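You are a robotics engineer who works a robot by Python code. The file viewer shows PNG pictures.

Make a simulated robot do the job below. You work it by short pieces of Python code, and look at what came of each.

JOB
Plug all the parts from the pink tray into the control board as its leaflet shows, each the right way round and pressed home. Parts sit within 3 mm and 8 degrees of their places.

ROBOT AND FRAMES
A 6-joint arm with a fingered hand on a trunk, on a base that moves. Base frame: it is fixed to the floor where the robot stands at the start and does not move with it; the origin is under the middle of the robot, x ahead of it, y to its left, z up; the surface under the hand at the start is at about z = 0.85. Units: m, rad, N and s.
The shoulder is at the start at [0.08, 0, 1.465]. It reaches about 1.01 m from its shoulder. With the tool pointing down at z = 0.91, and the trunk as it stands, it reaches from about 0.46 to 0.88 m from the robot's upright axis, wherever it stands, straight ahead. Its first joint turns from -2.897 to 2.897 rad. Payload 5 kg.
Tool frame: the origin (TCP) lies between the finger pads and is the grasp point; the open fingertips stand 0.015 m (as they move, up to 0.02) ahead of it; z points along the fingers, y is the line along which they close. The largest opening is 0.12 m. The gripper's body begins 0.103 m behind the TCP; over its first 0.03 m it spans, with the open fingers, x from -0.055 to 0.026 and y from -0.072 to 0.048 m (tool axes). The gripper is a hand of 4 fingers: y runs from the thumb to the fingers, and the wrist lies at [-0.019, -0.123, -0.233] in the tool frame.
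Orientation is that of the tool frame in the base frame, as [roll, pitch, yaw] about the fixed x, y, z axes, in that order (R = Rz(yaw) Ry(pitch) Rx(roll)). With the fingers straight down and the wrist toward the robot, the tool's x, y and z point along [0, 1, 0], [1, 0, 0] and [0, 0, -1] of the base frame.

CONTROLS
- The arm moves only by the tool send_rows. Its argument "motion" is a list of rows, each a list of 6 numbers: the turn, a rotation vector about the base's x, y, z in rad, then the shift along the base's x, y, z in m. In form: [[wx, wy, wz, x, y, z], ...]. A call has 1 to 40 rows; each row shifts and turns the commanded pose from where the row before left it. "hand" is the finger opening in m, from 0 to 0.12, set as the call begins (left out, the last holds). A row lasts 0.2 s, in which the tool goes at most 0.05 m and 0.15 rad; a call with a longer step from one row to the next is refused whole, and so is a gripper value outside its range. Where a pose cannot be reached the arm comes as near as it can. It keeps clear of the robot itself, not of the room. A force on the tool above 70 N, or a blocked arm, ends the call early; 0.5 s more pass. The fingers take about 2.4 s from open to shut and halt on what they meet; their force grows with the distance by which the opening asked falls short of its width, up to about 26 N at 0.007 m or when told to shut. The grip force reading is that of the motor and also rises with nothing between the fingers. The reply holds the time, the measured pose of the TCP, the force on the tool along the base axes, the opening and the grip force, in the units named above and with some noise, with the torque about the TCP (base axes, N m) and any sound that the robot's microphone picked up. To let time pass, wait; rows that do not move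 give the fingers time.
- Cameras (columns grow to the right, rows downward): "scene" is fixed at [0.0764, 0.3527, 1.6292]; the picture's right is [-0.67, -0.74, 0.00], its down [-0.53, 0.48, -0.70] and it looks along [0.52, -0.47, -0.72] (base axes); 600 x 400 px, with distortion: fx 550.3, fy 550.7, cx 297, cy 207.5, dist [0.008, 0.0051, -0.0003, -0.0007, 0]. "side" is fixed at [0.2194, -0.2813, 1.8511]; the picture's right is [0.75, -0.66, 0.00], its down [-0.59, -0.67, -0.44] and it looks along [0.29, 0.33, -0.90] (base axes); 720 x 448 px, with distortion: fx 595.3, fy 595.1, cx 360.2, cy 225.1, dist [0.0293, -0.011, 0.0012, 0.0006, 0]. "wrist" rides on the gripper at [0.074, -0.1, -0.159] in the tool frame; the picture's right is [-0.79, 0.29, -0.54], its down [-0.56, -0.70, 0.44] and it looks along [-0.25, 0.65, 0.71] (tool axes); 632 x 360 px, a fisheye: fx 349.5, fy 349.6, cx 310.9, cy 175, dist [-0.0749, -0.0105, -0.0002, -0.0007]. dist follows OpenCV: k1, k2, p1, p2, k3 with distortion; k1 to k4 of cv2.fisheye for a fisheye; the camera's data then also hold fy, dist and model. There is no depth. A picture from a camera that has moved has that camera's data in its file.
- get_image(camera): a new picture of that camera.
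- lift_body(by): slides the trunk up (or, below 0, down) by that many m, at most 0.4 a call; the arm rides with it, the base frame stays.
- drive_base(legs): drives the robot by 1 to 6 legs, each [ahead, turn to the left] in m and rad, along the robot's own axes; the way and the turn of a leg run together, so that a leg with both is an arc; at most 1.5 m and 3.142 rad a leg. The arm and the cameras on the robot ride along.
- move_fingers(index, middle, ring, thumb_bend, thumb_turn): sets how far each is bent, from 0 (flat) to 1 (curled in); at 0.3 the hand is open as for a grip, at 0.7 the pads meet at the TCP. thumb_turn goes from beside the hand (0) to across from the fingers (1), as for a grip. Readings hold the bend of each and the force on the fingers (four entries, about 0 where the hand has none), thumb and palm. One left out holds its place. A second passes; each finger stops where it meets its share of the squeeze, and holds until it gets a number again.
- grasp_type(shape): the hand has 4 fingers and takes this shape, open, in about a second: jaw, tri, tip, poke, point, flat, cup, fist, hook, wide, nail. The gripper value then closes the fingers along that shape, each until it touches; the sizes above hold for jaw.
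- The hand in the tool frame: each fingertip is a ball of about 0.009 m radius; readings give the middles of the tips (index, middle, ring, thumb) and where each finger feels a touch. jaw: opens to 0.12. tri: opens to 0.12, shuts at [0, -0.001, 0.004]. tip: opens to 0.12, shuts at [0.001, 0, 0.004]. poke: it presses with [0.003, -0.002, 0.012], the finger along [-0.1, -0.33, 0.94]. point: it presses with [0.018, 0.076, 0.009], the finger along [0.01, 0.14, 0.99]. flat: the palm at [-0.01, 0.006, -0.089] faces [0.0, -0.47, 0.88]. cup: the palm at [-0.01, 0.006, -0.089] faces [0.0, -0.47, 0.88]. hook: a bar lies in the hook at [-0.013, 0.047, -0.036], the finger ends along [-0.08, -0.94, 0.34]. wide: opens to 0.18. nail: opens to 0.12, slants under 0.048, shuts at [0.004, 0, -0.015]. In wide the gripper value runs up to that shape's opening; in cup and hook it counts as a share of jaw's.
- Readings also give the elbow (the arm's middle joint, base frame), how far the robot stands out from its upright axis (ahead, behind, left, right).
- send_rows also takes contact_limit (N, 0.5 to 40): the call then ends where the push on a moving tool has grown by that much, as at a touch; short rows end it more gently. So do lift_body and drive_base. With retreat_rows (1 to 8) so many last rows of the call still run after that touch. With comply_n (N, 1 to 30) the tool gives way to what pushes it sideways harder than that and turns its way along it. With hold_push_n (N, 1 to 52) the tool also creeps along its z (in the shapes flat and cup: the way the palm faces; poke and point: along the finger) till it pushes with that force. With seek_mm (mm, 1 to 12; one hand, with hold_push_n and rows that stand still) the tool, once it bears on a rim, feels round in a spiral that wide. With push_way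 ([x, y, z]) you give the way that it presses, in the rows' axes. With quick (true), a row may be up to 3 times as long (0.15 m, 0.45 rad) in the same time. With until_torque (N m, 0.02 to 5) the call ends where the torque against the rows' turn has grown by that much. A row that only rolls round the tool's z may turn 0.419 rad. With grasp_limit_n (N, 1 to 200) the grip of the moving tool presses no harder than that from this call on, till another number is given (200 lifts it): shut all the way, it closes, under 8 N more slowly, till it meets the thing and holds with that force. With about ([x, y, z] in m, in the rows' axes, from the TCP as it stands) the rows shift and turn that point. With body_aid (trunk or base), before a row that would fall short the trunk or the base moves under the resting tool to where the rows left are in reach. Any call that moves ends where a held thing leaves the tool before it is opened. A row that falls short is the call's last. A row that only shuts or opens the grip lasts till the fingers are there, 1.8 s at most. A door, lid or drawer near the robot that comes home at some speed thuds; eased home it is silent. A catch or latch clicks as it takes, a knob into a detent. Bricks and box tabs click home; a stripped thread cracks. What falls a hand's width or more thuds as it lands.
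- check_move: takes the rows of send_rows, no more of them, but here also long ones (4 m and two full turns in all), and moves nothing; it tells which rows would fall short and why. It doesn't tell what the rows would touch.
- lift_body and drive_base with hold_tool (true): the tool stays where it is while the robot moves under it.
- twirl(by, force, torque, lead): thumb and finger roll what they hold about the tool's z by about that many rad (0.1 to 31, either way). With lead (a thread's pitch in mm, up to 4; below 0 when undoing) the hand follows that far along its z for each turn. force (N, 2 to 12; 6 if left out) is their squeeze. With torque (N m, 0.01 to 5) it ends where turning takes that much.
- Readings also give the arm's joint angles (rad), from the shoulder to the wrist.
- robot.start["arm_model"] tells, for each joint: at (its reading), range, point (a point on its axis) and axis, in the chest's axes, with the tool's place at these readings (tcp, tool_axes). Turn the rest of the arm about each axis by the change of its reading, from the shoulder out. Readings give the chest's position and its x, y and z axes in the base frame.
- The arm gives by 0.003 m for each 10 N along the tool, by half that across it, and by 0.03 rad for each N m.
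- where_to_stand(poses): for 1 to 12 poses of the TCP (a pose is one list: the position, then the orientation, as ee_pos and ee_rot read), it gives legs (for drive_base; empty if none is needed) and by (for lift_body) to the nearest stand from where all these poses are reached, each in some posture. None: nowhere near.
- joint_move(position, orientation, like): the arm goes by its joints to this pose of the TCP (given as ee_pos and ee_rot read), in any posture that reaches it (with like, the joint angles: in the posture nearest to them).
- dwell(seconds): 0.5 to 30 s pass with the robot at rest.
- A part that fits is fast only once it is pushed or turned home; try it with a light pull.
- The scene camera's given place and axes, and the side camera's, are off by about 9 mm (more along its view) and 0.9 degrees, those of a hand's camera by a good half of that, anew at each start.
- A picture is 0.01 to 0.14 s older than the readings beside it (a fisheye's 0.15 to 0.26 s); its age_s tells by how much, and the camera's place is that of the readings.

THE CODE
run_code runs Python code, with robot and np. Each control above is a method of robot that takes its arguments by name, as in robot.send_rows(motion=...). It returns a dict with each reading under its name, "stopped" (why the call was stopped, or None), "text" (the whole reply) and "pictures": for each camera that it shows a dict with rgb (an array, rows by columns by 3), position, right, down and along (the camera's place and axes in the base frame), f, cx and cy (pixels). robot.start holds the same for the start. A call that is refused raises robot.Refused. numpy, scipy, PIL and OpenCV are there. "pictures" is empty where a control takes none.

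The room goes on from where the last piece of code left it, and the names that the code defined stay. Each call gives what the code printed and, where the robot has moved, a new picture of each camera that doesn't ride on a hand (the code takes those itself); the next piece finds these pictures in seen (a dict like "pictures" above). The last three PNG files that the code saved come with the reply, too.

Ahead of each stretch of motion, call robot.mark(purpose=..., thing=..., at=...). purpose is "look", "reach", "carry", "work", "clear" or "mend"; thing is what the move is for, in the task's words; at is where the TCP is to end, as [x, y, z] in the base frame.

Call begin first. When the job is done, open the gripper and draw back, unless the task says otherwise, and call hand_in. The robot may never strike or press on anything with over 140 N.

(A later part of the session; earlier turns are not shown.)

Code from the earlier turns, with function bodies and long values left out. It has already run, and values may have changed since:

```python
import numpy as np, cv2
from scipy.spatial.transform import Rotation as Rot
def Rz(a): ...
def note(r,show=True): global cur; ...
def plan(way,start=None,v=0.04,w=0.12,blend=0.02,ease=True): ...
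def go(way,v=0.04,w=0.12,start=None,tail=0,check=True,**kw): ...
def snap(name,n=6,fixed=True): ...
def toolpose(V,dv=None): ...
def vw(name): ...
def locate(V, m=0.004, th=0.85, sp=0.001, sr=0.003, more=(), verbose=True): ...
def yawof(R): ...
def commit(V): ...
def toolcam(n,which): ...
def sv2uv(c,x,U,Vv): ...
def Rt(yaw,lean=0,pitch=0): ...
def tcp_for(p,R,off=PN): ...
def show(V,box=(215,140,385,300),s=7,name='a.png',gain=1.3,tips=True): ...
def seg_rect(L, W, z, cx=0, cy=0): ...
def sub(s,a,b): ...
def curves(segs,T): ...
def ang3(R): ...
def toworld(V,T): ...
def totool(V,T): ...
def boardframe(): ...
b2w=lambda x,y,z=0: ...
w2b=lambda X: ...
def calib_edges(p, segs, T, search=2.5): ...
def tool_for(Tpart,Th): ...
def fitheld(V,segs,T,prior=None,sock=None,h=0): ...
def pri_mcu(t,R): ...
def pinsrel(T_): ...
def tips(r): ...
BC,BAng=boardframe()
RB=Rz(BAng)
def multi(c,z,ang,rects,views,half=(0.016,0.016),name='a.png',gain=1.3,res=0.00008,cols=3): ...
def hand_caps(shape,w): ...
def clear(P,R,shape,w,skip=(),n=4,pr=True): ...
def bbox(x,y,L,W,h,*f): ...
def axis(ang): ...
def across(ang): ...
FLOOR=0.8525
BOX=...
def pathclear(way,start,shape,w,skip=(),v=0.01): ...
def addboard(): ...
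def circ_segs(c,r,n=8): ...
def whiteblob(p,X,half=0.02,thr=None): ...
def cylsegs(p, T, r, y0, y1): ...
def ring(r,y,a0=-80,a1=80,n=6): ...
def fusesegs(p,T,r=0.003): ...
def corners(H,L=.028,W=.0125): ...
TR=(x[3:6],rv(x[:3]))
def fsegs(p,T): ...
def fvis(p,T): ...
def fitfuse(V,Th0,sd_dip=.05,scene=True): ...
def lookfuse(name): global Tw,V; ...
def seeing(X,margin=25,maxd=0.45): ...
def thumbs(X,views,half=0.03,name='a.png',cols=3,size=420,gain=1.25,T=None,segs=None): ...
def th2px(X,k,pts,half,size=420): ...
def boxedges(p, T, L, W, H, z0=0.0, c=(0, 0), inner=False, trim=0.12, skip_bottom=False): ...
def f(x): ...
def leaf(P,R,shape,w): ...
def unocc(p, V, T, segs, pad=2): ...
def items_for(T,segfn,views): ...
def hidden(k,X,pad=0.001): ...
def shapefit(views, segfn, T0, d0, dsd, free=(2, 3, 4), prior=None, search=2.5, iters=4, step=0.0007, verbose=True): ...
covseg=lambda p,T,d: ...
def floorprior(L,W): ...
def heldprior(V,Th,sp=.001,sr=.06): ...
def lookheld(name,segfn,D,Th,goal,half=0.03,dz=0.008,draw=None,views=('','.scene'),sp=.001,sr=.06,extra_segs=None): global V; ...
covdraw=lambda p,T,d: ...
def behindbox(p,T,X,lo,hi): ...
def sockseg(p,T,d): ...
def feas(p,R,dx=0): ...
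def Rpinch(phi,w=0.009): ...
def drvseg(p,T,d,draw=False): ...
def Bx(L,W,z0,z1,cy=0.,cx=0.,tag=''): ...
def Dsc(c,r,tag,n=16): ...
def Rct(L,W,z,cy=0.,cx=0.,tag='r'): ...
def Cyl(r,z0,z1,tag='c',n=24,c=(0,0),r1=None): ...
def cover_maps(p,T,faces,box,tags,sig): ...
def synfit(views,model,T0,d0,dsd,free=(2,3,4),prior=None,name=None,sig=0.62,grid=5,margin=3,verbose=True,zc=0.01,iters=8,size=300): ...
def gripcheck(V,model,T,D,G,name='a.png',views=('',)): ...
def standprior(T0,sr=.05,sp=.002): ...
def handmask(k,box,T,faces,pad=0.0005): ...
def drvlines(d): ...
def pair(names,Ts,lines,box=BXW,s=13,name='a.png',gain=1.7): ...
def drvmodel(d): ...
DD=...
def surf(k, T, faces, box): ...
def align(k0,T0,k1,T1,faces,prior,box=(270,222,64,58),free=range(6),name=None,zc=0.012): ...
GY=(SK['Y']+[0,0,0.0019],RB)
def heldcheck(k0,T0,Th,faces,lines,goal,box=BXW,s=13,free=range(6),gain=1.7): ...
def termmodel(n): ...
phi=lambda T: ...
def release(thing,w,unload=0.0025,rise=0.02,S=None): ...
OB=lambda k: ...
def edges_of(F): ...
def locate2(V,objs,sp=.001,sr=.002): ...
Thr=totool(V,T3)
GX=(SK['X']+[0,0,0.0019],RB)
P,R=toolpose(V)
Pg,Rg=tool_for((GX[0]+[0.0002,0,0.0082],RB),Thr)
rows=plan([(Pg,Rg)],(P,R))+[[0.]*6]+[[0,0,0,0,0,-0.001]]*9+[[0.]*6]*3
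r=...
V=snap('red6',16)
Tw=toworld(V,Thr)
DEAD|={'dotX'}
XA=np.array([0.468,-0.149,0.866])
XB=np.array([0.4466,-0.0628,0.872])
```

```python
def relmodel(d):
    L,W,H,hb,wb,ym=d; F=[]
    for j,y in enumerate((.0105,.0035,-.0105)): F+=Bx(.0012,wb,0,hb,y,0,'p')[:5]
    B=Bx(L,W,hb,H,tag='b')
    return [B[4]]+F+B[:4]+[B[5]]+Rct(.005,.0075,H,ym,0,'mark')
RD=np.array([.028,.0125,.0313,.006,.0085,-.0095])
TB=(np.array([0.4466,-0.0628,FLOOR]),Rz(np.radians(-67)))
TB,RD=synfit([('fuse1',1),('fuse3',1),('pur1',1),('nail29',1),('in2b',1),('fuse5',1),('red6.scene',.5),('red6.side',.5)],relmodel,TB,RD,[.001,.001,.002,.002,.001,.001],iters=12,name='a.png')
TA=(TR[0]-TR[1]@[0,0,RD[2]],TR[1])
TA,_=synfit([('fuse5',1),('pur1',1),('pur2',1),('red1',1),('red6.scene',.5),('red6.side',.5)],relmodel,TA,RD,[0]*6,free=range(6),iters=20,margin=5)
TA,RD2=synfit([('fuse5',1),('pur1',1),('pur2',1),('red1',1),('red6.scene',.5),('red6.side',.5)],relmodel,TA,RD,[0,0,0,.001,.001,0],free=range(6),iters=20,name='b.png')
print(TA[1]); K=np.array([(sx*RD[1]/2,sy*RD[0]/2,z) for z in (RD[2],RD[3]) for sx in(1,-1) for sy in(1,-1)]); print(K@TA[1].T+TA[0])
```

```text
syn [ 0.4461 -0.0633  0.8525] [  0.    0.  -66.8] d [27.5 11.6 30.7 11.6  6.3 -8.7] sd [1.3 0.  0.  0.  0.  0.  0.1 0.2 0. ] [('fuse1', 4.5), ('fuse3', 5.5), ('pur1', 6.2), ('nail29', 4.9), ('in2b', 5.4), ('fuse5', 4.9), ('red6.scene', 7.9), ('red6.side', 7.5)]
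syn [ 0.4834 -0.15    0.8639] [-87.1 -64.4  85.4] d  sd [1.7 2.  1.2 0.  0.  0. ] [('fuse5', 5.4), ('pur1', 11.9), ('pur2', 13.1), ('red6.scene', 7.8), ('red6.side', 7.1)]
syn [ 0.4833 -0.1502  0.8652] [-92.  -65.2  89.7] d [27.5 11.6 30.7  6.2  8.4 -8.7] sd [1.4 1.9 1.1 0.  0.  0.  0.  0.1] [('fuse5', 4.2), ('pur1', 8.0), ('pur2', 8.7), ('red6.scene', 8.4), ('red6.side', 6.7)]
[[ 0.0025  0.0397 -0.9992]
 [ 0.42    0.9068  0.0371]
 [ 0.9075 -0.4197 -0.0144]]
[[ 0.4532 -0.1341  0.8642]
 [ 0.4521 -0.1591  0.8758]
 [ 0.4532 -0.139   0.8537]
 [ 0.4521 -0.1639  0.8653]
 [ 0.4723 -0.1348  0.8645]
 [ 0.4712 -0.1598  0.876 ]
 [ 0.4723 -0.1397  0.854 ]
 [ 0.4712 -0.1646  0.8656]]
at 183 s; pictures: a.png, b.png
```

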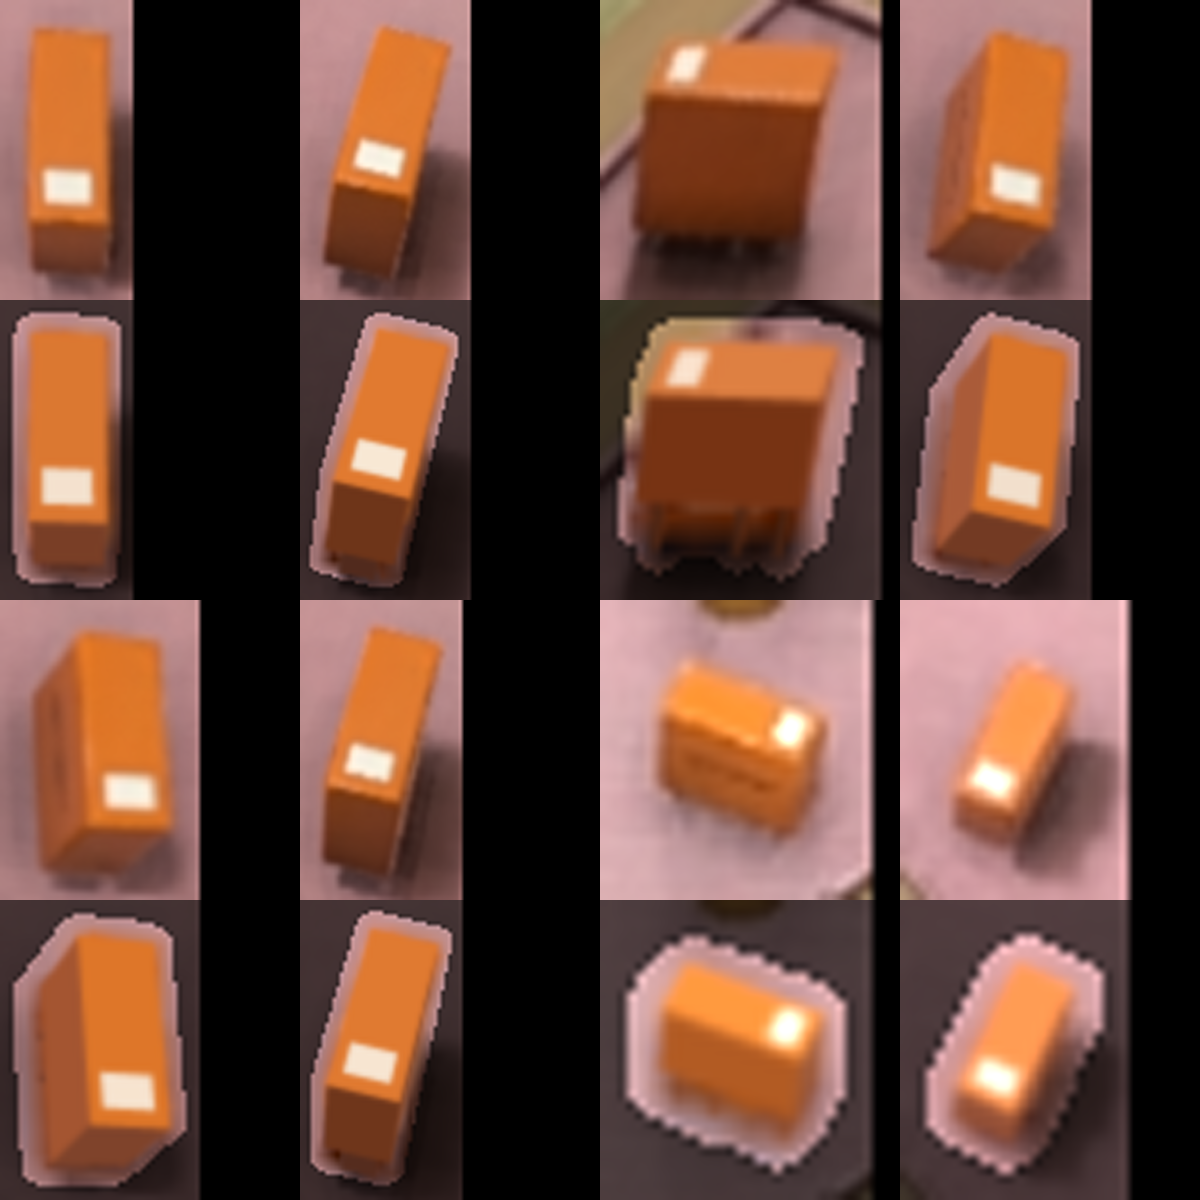

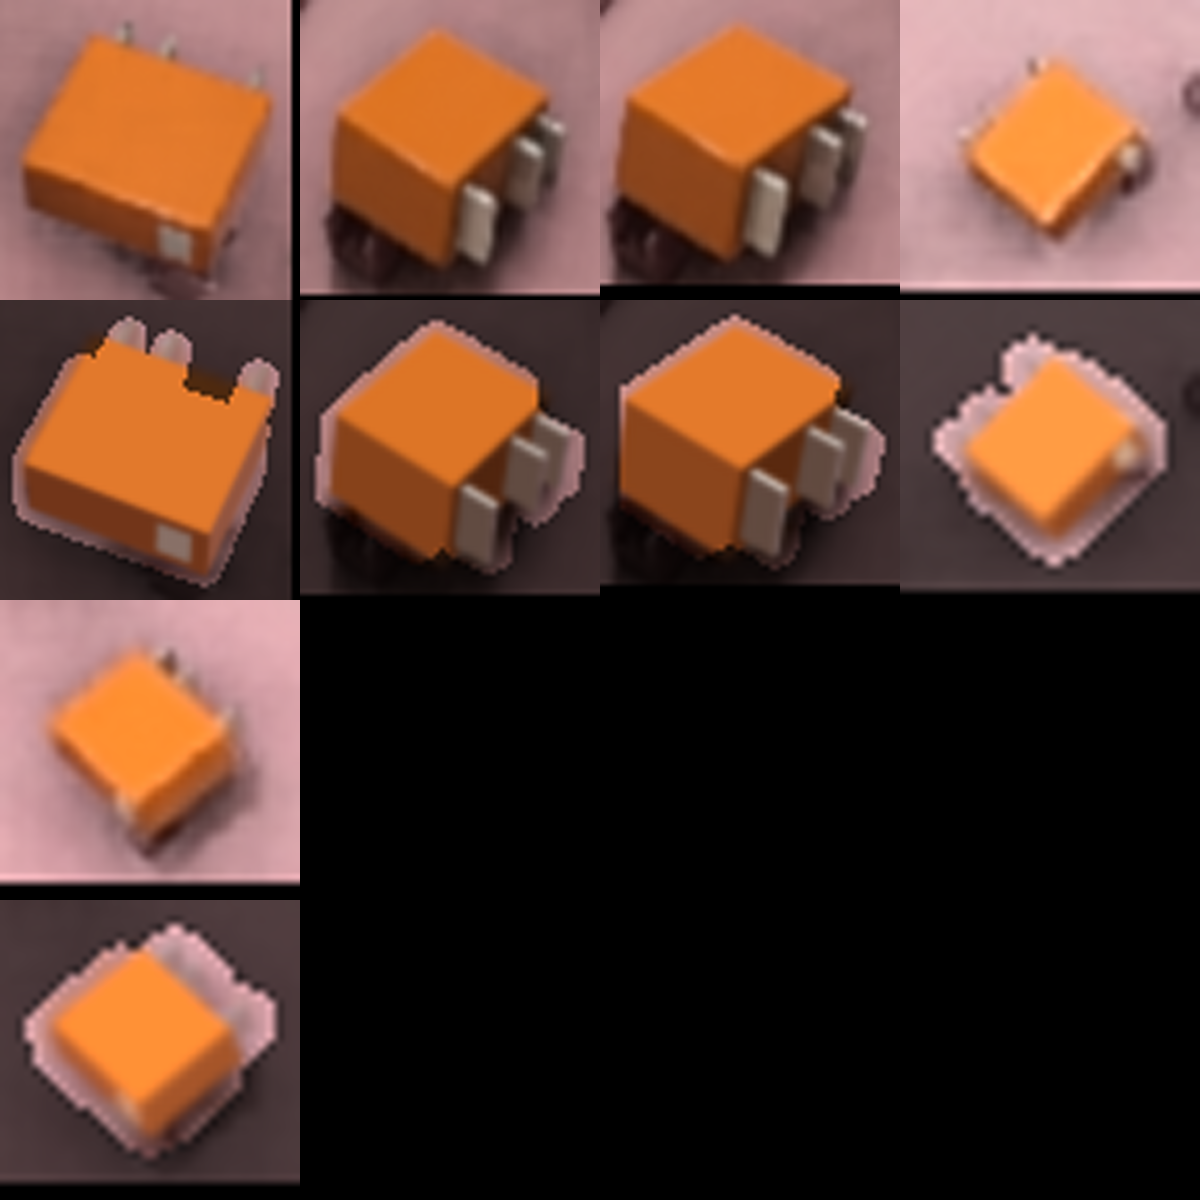

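```python
RD=np.array([.0276,.0119,.0309,.0062,.0084,-.0088]); Z6=[0]*6
TB,_=synfit([('fuse1',1),('fuse3',1),('pur1',1),('nail29',1),('in2b',1),('fuse5',1),('red6.scene',.5),('red6.side',.5)],relmodel,TB,RD,Z6)
BOX['relB']=(TB[0][0],TB[0][1],phi(TB),.028,.0125,0.8838); BOX['relA']=(0.468,-0.1495,-2,0.031,0.032,0.8765)
GR=np.array([0,0,0.0245]); PT0=np.array([0.001,0.0,0.0039])
Rb=Rpinch(phi(TB),0.012); Pb=tcp_for(TB[0]+TB[1]@GR,Rb,PT0); print(Pb); clear(Pb,Rb,'tip',0.021,n=5)
S0=toolpose(V); S1=(S0[0]+[0,0,0.02],S0[1])
way=[(S1[0]+[-0.005,-0.03,0.014],Rt(-8)),(Pb+[0.004,0.035,0.04],Rb),(Pb+[0,0,0.022],Rb)]
pathclear(way,S1,'tip',0.021); print(robot.check_move(motion=plan([S1]+way+[(Pb,Rb)],S0,0.032))['text'][:100])
S=release('red driver',0.021,unload=0.002)
robot.mark(purpose='reach',thing='relay',at=[float(x) for x in Pb])
r=go(way,v=0.032,w=0.12,start=S,tail=4); tips(r)
DEAD|={'rel1'}
V=snap('rb1',12); locate(V); print('aim',Pb+[0,0,0.022],yawof(Rb))
T1=gripcheck(V,relmodel,TB,RD,GR); show(V,(0,0,632,360),2,'b.png',gain=1.0)
```

```text
syn [ 0.4461 -0.0633  0.8525] [  0.    0.  -67.1] d  sd [1.1 0.  0. ] [('fuse1', 4.8), ('fuse3', 6.3), ('pur1', 6.9), ('nail29', 5.2), ('in2b', 5.6), ('fuse5', 5.6), ('red6.scene', 8.0), ('red6.side', 7.2)]
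[ 0.445  -0.0635  0.8809]
[(3.5, 'relB', 'thumb'), (11.5, 'floor', 'tnail'), (15.3, 'rimN', 'tnail'), (21.6, 'knob', 'index'), (28.8, 'rimL', 'thumb')]
path: least room at [ 0.445  -0.0635  0.9029] [(9.9, 'relB', 'thumb'), (30.4, 'knob', 'inail')]
every row is in reach
fingertips at the last pose, as now bent (base frame): [[0.453, -0.073, 0.876]
t 186.3 stop None pos [0.4985, 0.1996, 0.9154] rot [3.082, -0.003, 1.51] F [-0.5, -0.1, 0.0] M [0.0, -0.04, 0.03] open 0.0223 grip 0.0 ff [0.1, 0.1, 0.1, 0.1, 0.0, 0.1]
t 189.8 stop None pos [0.4469, -0.063, 0.9031] rot [3.087, -0.005, 0.341] F [-0.3, -1.0, -0.1] M [-0.01, -0.03, 0.0] open 0.0223 grip 0.0 ff [0.1, 0.0, 0.0, 0.0, 0.0, 0.2]
   tips [0.0002, 0.0188, 0.0051] [-0.0003, -0.0211, 0.0043] touch None mean [0.33, -0.3, -0.04] heard None
rb1 marks 3 / 3 rms 0.14 pos [ 0.4455 -0.0631  0.9011] yaw -70.40 | vis-ee [-1.4 -0.1 -2. ] [-1.1  0.8  1.4] | vis-cam [-0.3  0.6 -1.6  0.7 -0.2 -0.6]
aim [ 0.445  -0.0635  0.9029] -70.51101243443686
syn [ 0.4459 -0.0628  0.8525] [  0.    0.  -69.2] d  sd [5.4 0.1 0.1] [('rb1', 5.4)]
grip point in tool [ 0.4 -1.5 24. ] rel yaw 1.2
at 190 s; pictures: scene, side, a.png, b.png
```

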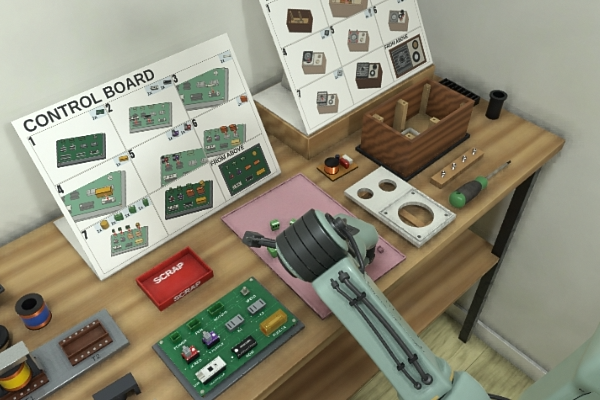

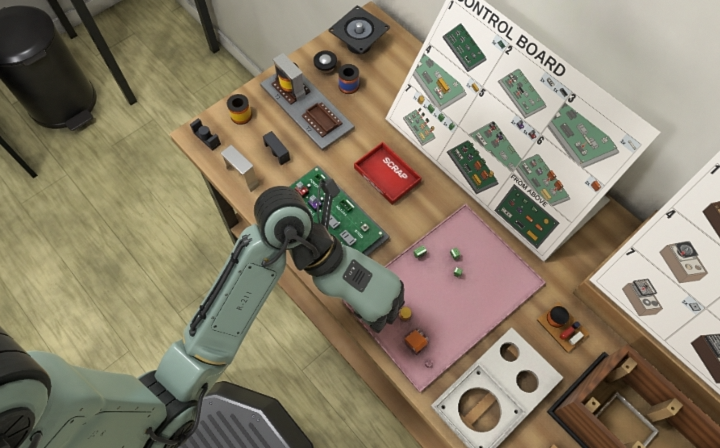

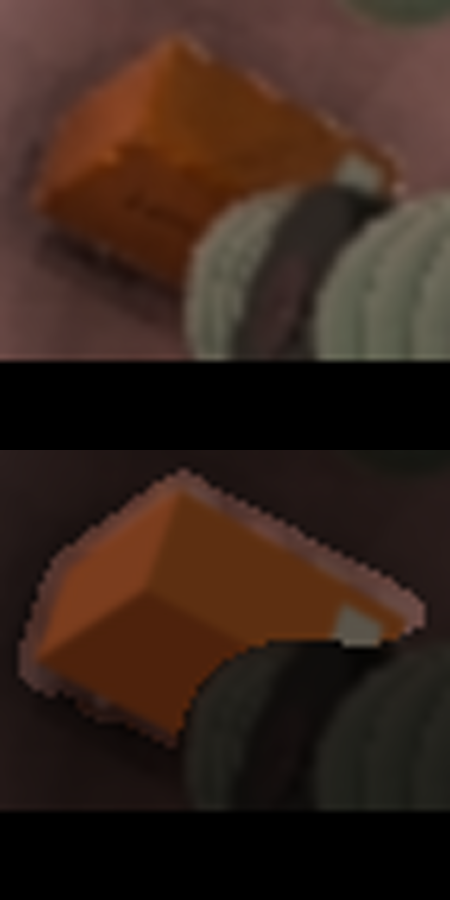

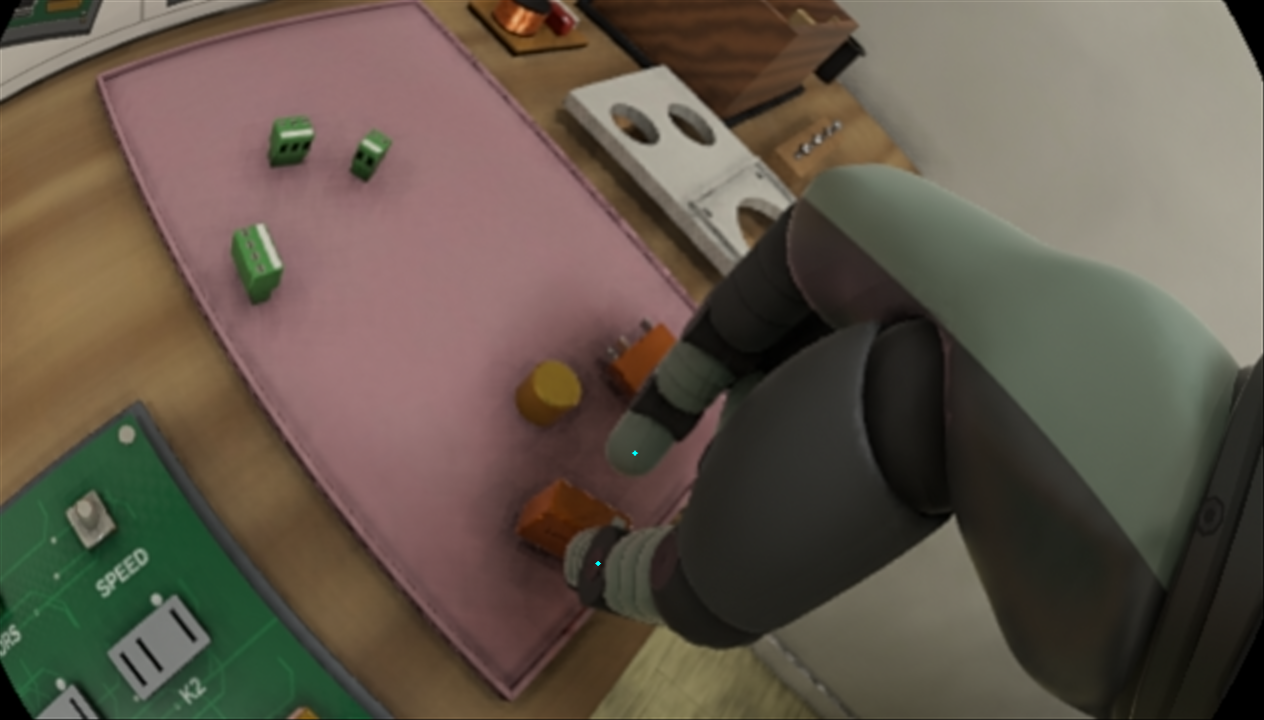

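```python
commit(V)
Tm=((TB[0]+T1[0])/2,Rz(np.radians(-67.5))); Rb=Rpinch(-67.5,0.012); Pb=tcp_for(Tm[0]+Tm[1]@GR,Rb,np.array([.001,.0003,.0039]))
r=go([(Pb+[0,0,0.012],Rb),(Pb,Rb)],v=0.007,start=toolpose(V),tail=3); tips(r)
V=snap('rb2',14); locate(V); print('aim',Pb)
T1=gripcheck(V,relmodel,TB,RD,GR); show(V,(245,170,375,300),6,'b.png',gain=1.6)
```

```text
t 191.5 stop None pos [0.4464, -0.0651, 0.8834] rot [3.086, -0.005, 0.33] F [0.5, 0.9, -1.1] M [0.0, 0.0, -0.03] open 0.0223 grip 0.1 ff [0.1, 0.0, 0.0, 0.0, 0.0, 0.0]
   tips [0.0002, 0.0188, 0.0051] [-0.0003, -0.0211, 0.0043] touch None mean [-0.14, 0.23, 0.05] heard None
rb2 marks 3 / 3 rms 0.12 pos [ 0.4453 -0.0635  0.8812] yaw -70.88 | vis-ee [-1.1  1.6 -2.2] [-0.7  1.5  3.8] | vis-cam [-0.5  0.8 -1.3 -0.  -0.8 -0.8]
aim [ 0.4449 -0.0629  0.8809]
syn [ 0.4462 -0.063   0.8525] [  0.   0. -70.] d  sd [4.9 0.  0.1] [('rb2', 5.1)]
grip point in tool [ 1.  -0.5  4.2] rel yaw 0.9
at 192 s; pictures: scene, side, a.png, b.png
```

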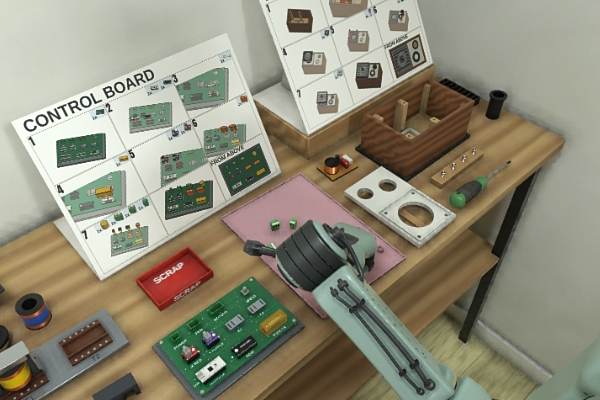

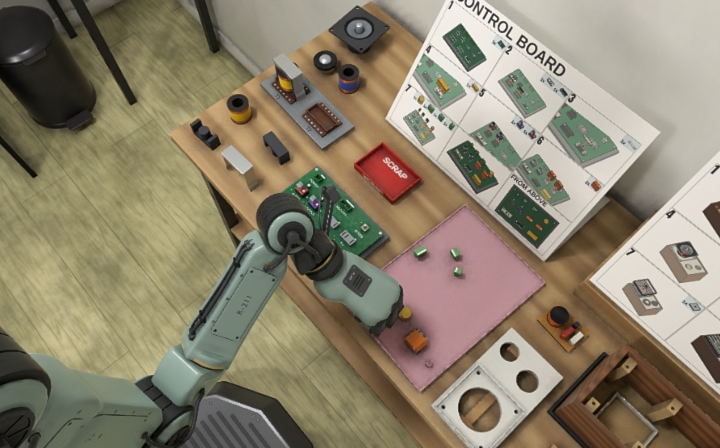

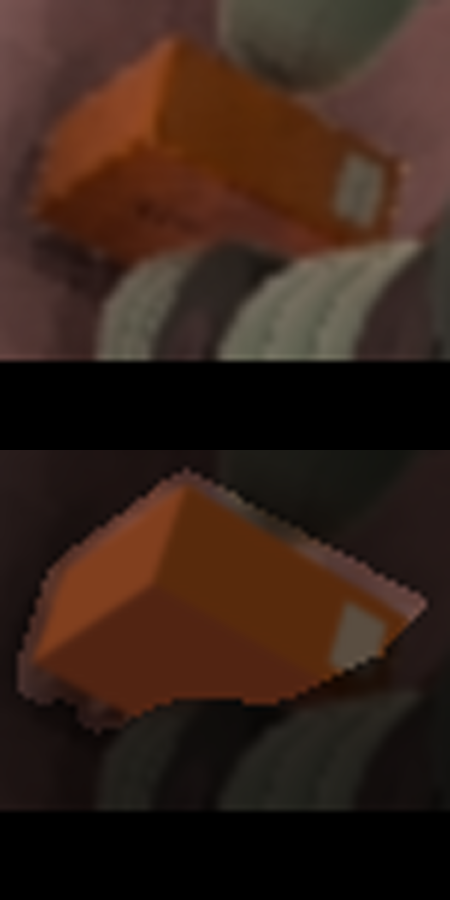

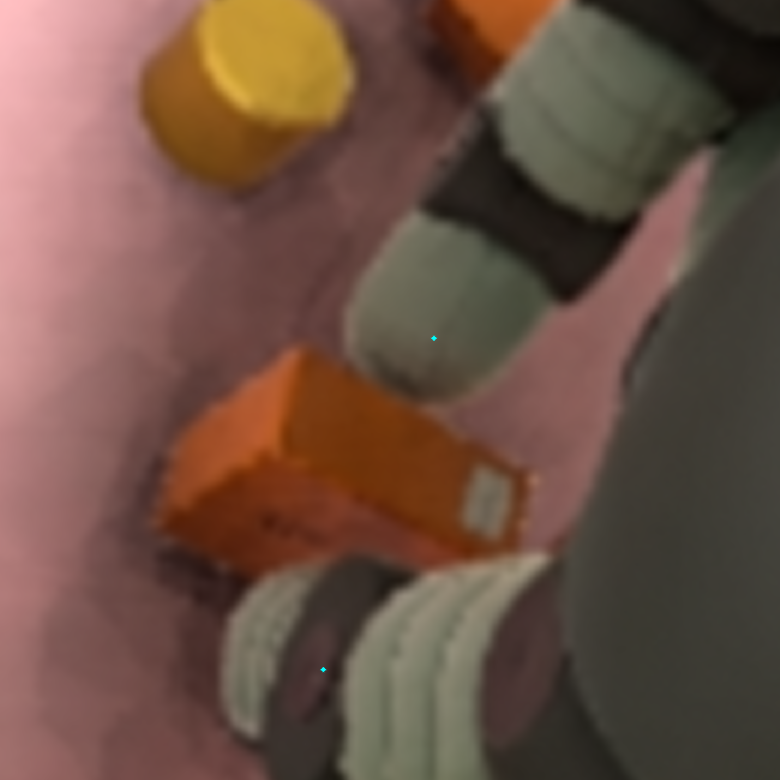

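```python
P,R=toolpose(V); d=R@[0,-0.0007,0]
r=note(robot.send_rows(motion=[[0,0,0,float(d[0]),float(d[1]),0]]+[[0.]*6]*5,hand=0.0,grasp_limit_n=6)); tips(r)
V=snap('rb3',16); locate(V)
def rellines(d):
    L,W,H,hb,wb,ym=d; s=[]
    for t,Q,n in Bx(L,W,hb,H)+Rct(.005,.0075,H,ym)+Bx(.0012,wb,0,hb,.0105)[2:4]:
        if t in('x-','y+','z+','r'): s+=[(Q[i],Q[(i+1)%4]) for i in range(4)]
    return s
relseg=lambda p,T,d:boxedges(p,T,.028,.0123,.0312-.0062,z0=.0312,trim=.08,inner=True)+seg_rect(.0048,.0073,.0312,0,-.0088)
Te1,_=shapefit([('rb2',1)],relseg,TB,[0.],[0],search=2)
Te2,_=shapefit([('rb3',1)],relseg,Te1,[0.],[0],search=2.5)
Te3,_=shapefit([('rb3',1)],relseg,Te2,[0.],[0],search=2,free=range(6),prior=standprior(Te2))
Ta3=align('rb2',Te1,'rb3',Te2,relmodel(RD),standprior(Te2),box=(262,218,84,60),zc=.02)
for T in (Te2,Te3,Ta3): Tn=totool(V,T); print(np.round(Tn[0]*1000,1),ang3(Tn[1]), np.round((Tn[0]+Tn[1]@GR)*1000,1), ang3(Te1[1].T@T[1]))
BXR=(262,218,342,278); pair(['rb2','rb3'],[Te1,Ta3],rellines(RD),BXR,8,gain=2.2)
```

```text
t 193.4 stop None pos [0.4463, -0.062, 0.8823] rot [3.086, -0.005, 0.33] F [-0.2, 0.0, -1.2] M [0.01, -0.01, 0.03] open 0.0086 grip 6.4 ff [5.2, 0.0, 0.1, 0.0, 5.2, 0.0]
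   tips [0.003, 0.0135, 0.0053] [-0.0003, -0.0125, 0.0045] touch [[0.0009, 0.0069, 0.0035], None, None, [-0.0004, -0.0054, 0.0043]] mean [-0.13, 0.16, 0.04] heard None
rb3 marks 3 / 3 rms 0.13 pos [ 0.4453 -0.0621  0.8813] yaw -70.87 | vis-ee [-1.  -0.1 -1. ] [-1.1  1.8  4.1] | vis-cam [-0.4  0.8 -0.3 -0.4  0.6 -0.9]
fit [ 0.4466 -0.0623  0.8525] [  0.    0.  -68.7] d [0.] sd [7.1 0.1 0.1 0. ] [('rb2', 172, 0.5)]
fit [ 0.4467 -0.0624  0.8525] [  0.    0.  -67.9] d [0.] sd [8.2 0.1 0.1 0. ] [('rb3', 121, 0.34)]
fit [ 0.4469 -0.0629  0.8525] [ -0.   -1.4 -67.8] d [0.] sd [8.9 5.9 8.1 0.1 0.3 0.2 0. ] [('rb3', 126, 0.32)]
align n 1219 rms 0.24 sd [8.6 5.9 8.6 0.1 0.2 0.2]
[ 1.1 -0.9 28.8] [180.   -3.2  87.1] [1.2 0.5 4.4] [0.  0.  0.7]
[ 1.1 -0.3 28.8] [180.   -1.8  86.9] [1.2 0.4 4.3] [-0.  -1.4  0.9]
[ 1.2 -0.9 28.8] [-179.8   -3.4   86.8] [1.2 0.6 4.4] [0.1 0.1 1. ]
at 193 s; pictures: scene, side, a.png
```

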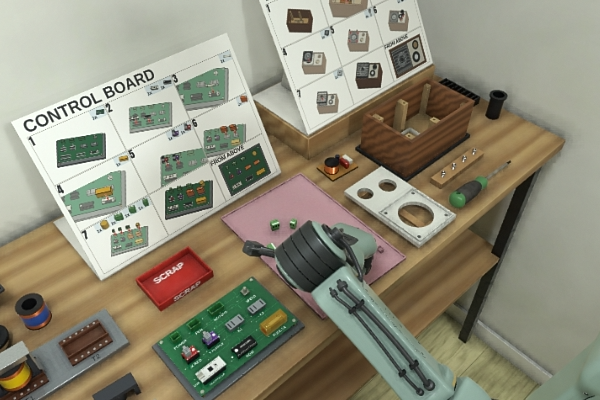

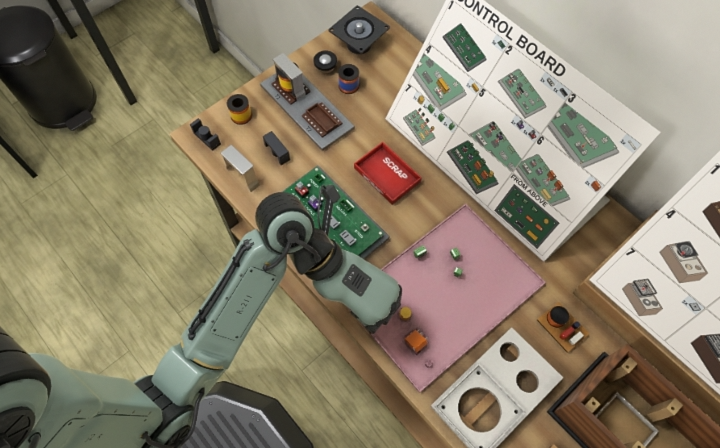

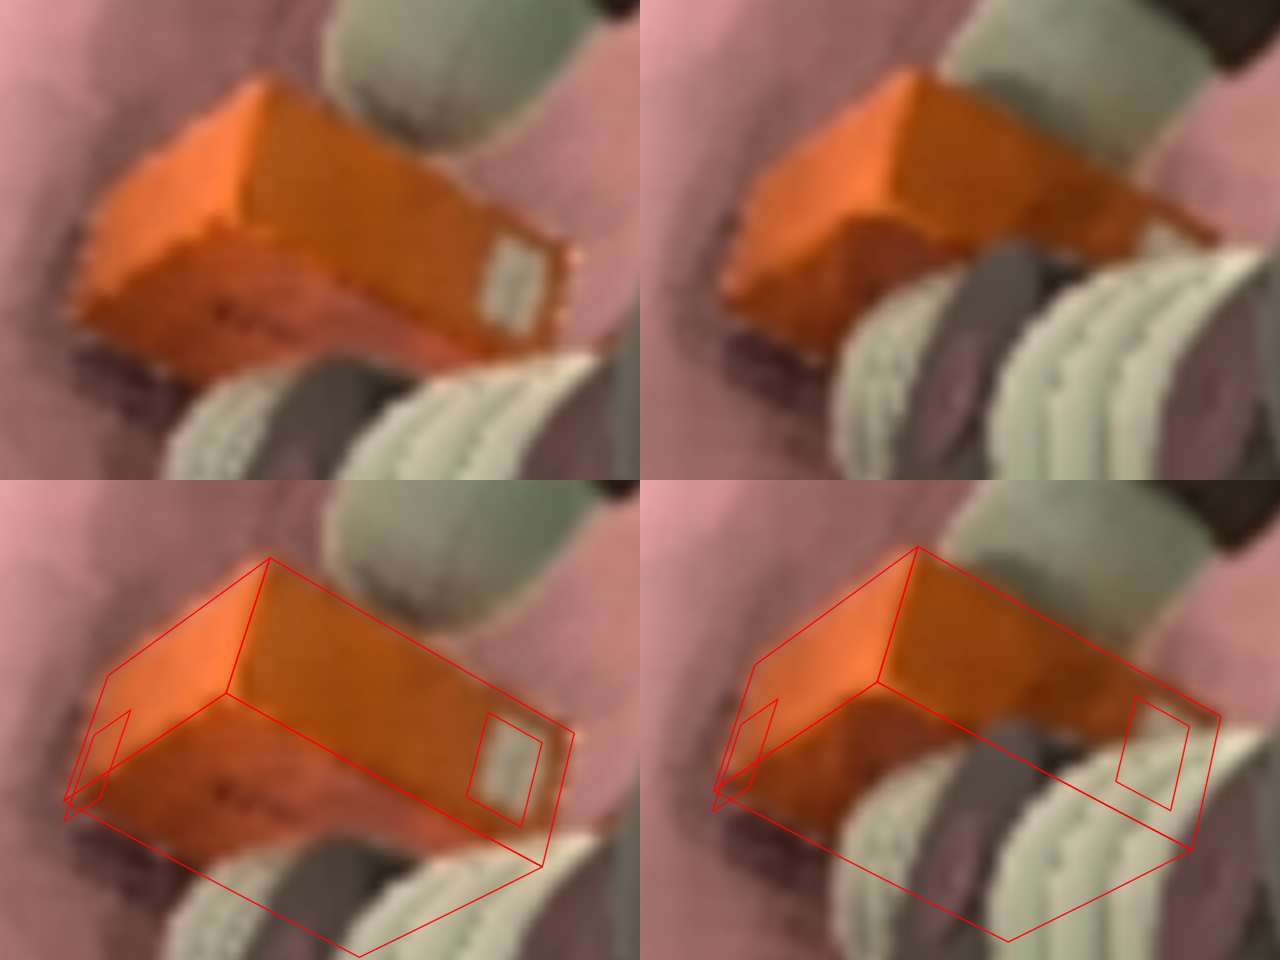

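```python
Thb=(np.array([.0008,-.00065,.0288]),Rot.from_euler('xyz',[180,-3.2,86.8],degrees=True).as_matrix()); Trb3=toworld(V,Thb); BOX.pop('relB',None)
GK1=(b2w(0.0032,-0.0151,0.0017),RB); GK2=(b2w(0.0032,-0.0602,0.0017),RB)
Pg,Rg=tool_for((GK1[0]+[0,0,0.0088],RB),Thb); print(Pg,yawof(Rg),ang3(Rg)); clear(Pg-[0,0,0.0088],Rg,'tip',0.02,n=5)
S=toolpose(V)
way=[(S[0]+[0,0,0.012],S[1]),(S[0]+[0.012,0.035,0.044],Rt(-55)),(Pg+[-0.004,-0.025,0.014],Rg),(Pg+[0.0,-0.002,0.007],Rg),(Pg,Rg)]
pathclear(way,S,'tip',0.012)
robot.mark(purpose='carry',thing='relay',at=[float(x) for x in Pg-[0,0,0.0088]])
r=go(way,v=0.026,w=0.11,start=S,tail=4); tips(r)
V=snap('rb4',16); locate(V); print('aim',Pg)
def relcheck(V,Th,goal,k0,T0,box=BXR):
    Tw=toworld(V,Th); print('if unmoved: part-goal mm',np.round(goal[1].T@(Tw[0]-goal[0])*1000,1),ang3(goal[1].T@Tw[1]))
    Ta,_=shapefit([(k0,1)],relseg,T0,[0.],[0],search=2,free=range(6),prior=heldprior(vw(k0),totool(vw(k0),T0),.0006,.03),verbose=False); Ta=totool(vw(k0),Ta)
    Tb,_=shapefit([(V['name'],1)],relseg,Tw,[0.],[0],search=2,free=range(6),prior=heldprior(V,Th,.0006,.03)); Tb=totool(V,Tb)
    print('edge fit then',np.round(Ta[0]*1000,1),ang3(Ta[1]),'now',np.round(Tb[0]*1000,1),ang3(Tb[1]))
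    pair([k0,V['name']],[T0,Tw],rellines(RD),box,8,gain=1.7)
relcheck(V,Thb,GK1,'rb3',Trb3)
```

```text
[0.4978 0.1099 0.91  ] -2.6923479322064625 [176.8  -0.2  87.3]
[(11.2, 's_rom', 'tnail'), (11.8, 's_K1', 'thumb'), (12.7, 's_t4', 'inail'), (13.6, 'board', 'tnail'), (20.0, 's_cover', 'thumb')]
path: least room at [0.4978 0.1099 0.91  ] [(17.6, 's_K1', 'tnail'), (19.6, 's_rom', 'tnail')]
t 197.1 stop None pos [0.4988, 0.1103, 0.911] rot [3.089, 0.002, 1.516] F [0.6, -0.3, 0.4] M [-0.02, 0.01, 0.03] open 0.0086 grip 6.1 ff [5.2, 0.0, 0.0, 0.0, 5.2, 0.0]
   tips [0.003, 0.0135, 0.0053] [-0.0003, -0.0125, 0.0045] touch [[0.0006, 0.007, 0.0042], None, None, [0.0005, -0.0057, 0.0036]] mean [-0.07, 0.22, -0.21] heard None
rb4 marks 15 / 15 rms 0.08 pos [0.4979 0.1106 0.9098] yaw -3.05 | vis-ee [-0.9  0.3 -1.2] [ 2.4 -0.8  1.6] | vis-cam [ 0.1  0.2  0.  -0.7  1.1 -0.5]
aim [0.4978 0.1099 0.91  ]
if unmoved: part-goal mm [0.1 0.6 8.5] [-0.1  0.2 -0.4]
fit [0.4995 0.1113 0.8813] [-1.2 -1.9  1.6] d [0.] sd [6.5 8.2 8.8 0.3 0.2 0.5 0. ] [('rb4', 124, 0.4)]
edge fit then [ 1.1 -0.5 28.7] [179.9  -1.9  86.9] now [ 0.8  0.  28.5] [179.   -1.1  85.3]
at 197 s; pictures: scene, side, a.png
```

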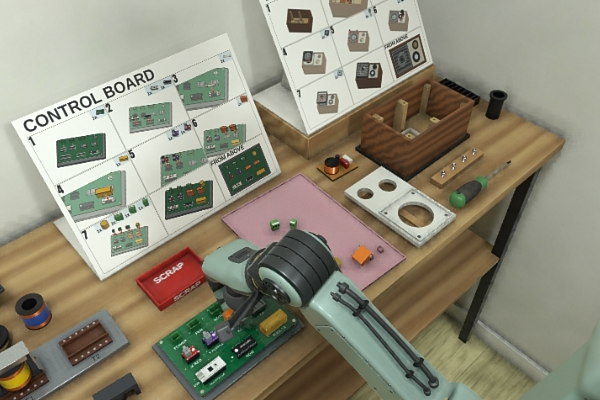

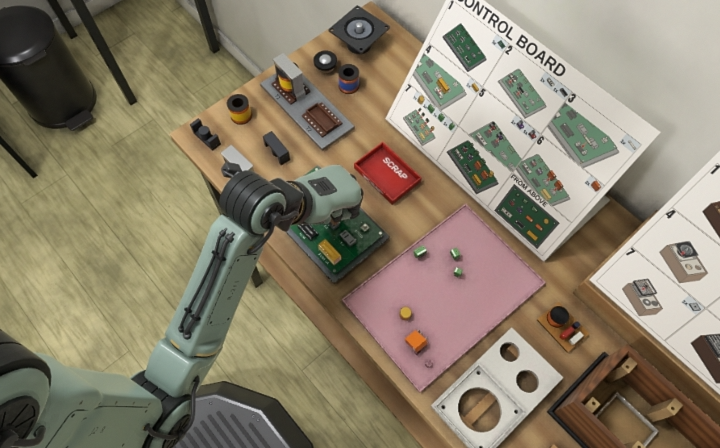

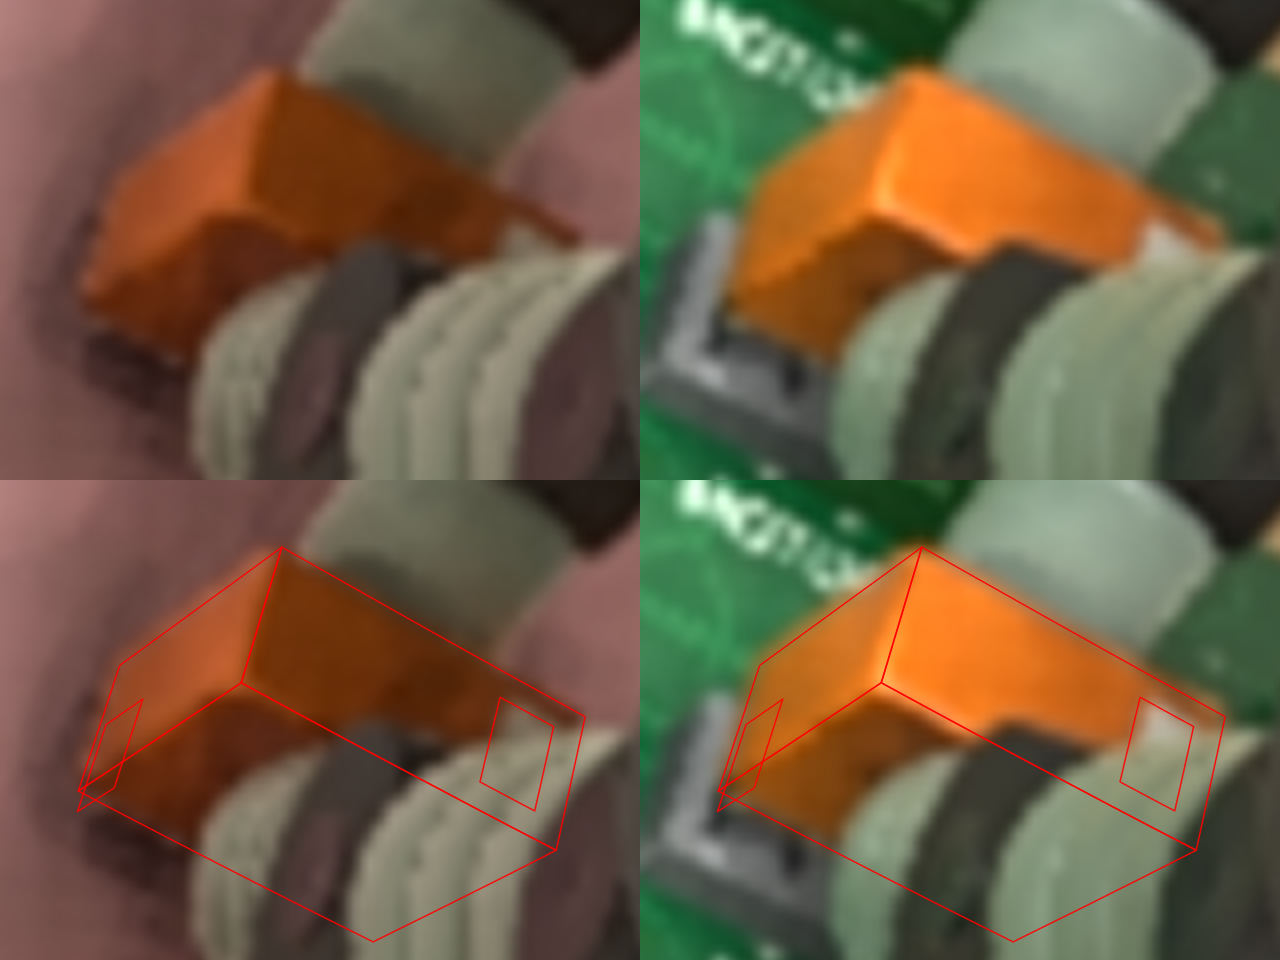

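```python
commit(V)
rows=[[0,0,0,-0.0002,-0.0006,-0.0006]]+[[0,0,0,0,0,-0.001]]*9+[[0.]*6]*3
r=note(robot.send_rows(motion=rows,contact_limit=3.5)); tips(r)
V=snap('rb5',14); locate(V); relcheck(V,Thb,GK1,'rb3',Trb3)
```

```text
t 199.1 stop stopped in row 7: the force on the tool changed by as much as was asked; the commanded pose now lies on the row's line, as far along as the tool got pos [0.4976, 0.1089, 0.9087] rot [3.089, 0.002, 1.516] F [0.2, 0.2, 1.1] M [0.02, -0.04, -0.01] open 0.0086 grip 5.9 ff [5.4, 0.0, 0.1, 0.1, 5.1, 0.0]
   tips [0.003, 0.0135, 0.0053] [-0.0003, -0.0125, 0.0045] touch [[0.0008, 0.0068, 0.0037], None, None, [0.0006, -0.0045, 0.0034]] mean None heard None
rb5 marks 15 / 15 rms 0.08 pos [0.4967 0.1093 0.9067] yaw -3.02 | vis-ee [-0.9  0.4 -2. ] [3.  0.  2.1] | vis-cam [ 0.2 -0.3 -1.8 -0.1  0.9 -1.2]
if unmoved: part-goal mm [-1.2 -0.7  5.4] [-0.1  0.2 -0.3]
fit [0.4989 0.1108 0.8783] [ 0.5 -3.2  0.9] d [0.] sd [6.4 7.9 8.7 0.3 0.2 0.5 0. ] [('rb5', 134, 0.39)]
edge fit then [ 1.1 -0.5 28.7] [179.9  -1.9  86.9] now [ 1.6  0.6 28.4] [-179.3    0.2   86.1]
at 199 s; pictures: scene, side, a.png
```

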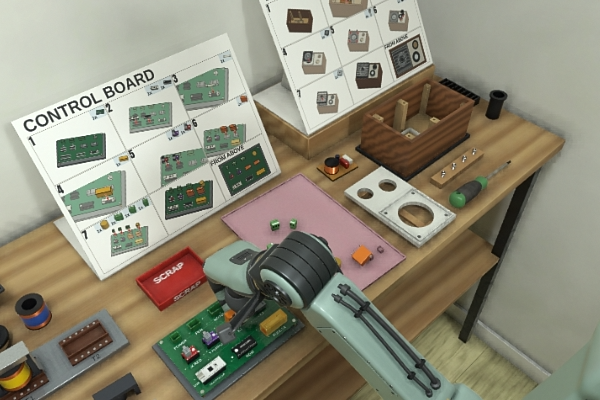

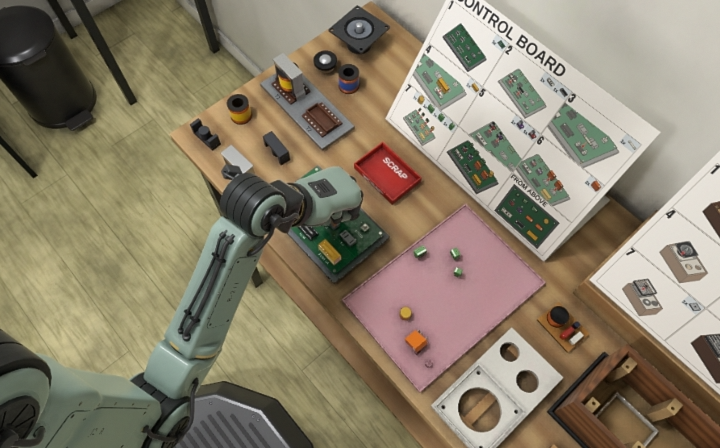

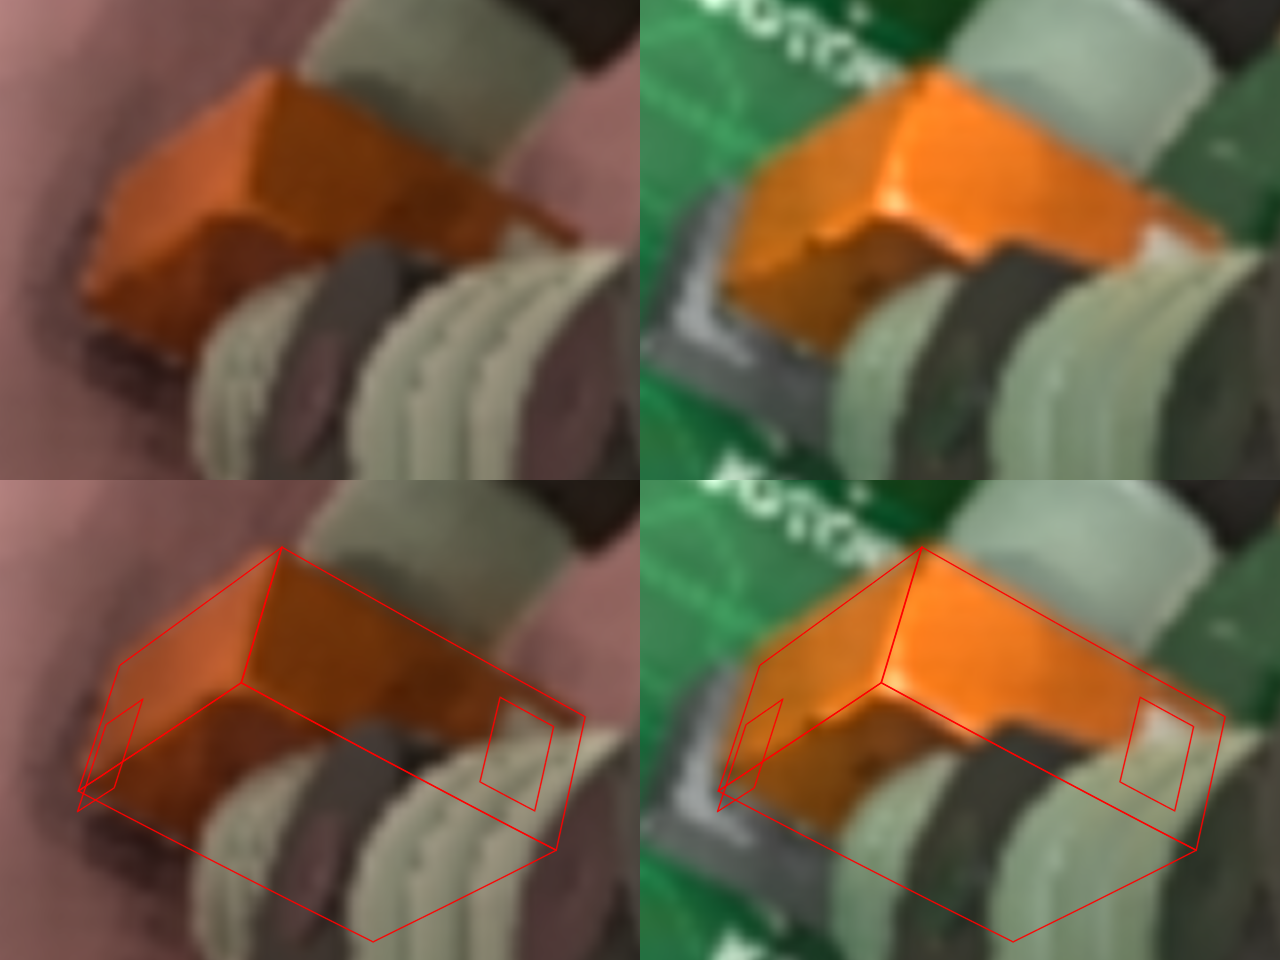

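```python
rows=[[0,0,0,0.0008,0.0006,0]]+[[0,0,0,0,0,-0.001]]*7+[[0.]*6]*3
r=note(robot.send_rows(motion=rows,contact_limit=5)); tips(r)
V=snap('rb6',14); locate(V); relcheck(V,Thb,GK1,'rb3',Trb3)
```

```text
t 200.9 stop stopped in row 6: the force on the tool changed by as much as was asked; the commanded pose now lies on the row's line, as far along as the tool got pos [0.4992, 0.1094, 0.9068] rot [3.089, 0.002, 1.516] F [0.4, -0.2, 0.5] M [0.01, 0.02, -0.02] open 0.0086 grip 6.3 ff [5.4, 0.0, 0.1, 0.1, 5.7, 0.0]
   tips [0.003, 0.0135, 0.0053] [-0.0003, -0.0125, 0.0045] touch [[0.0009, 0.0074, 0.0046], None, None, [0.0009, -0.0048, 0.0042]] mean None heard None
rb6 marks 15 / 15 rms 0.09 pos [0.4978 0.1095 0.9063] yaw -3.04 | vis-ee [-1.4  0.1 -0.5] [ 1.9 -0.1  1.8] | vis-cam [ 1.3 -0.7 -1.2 -0.9  0.3 -0.2]
if unmoved: part-goal mm [-0.1 -0.5  5. ] [-0.2  0.2 -0.4]
fit [0.4994 0.1106 0.8777] [ 0.2 -1.1  2.1] d [0.] sd [6.6 8.3 8.8 0.3 0.2 0.5 0. ] [('rb6', 120, 0.33)]
edge fit then [ 1.1 -0.5 28.7] [179.9  -1.9  86.9] now [ 1.2  0.  28.6] [-179.6   -1.9   84.8]
at 201 s; pictures: scene, side, a.png
```

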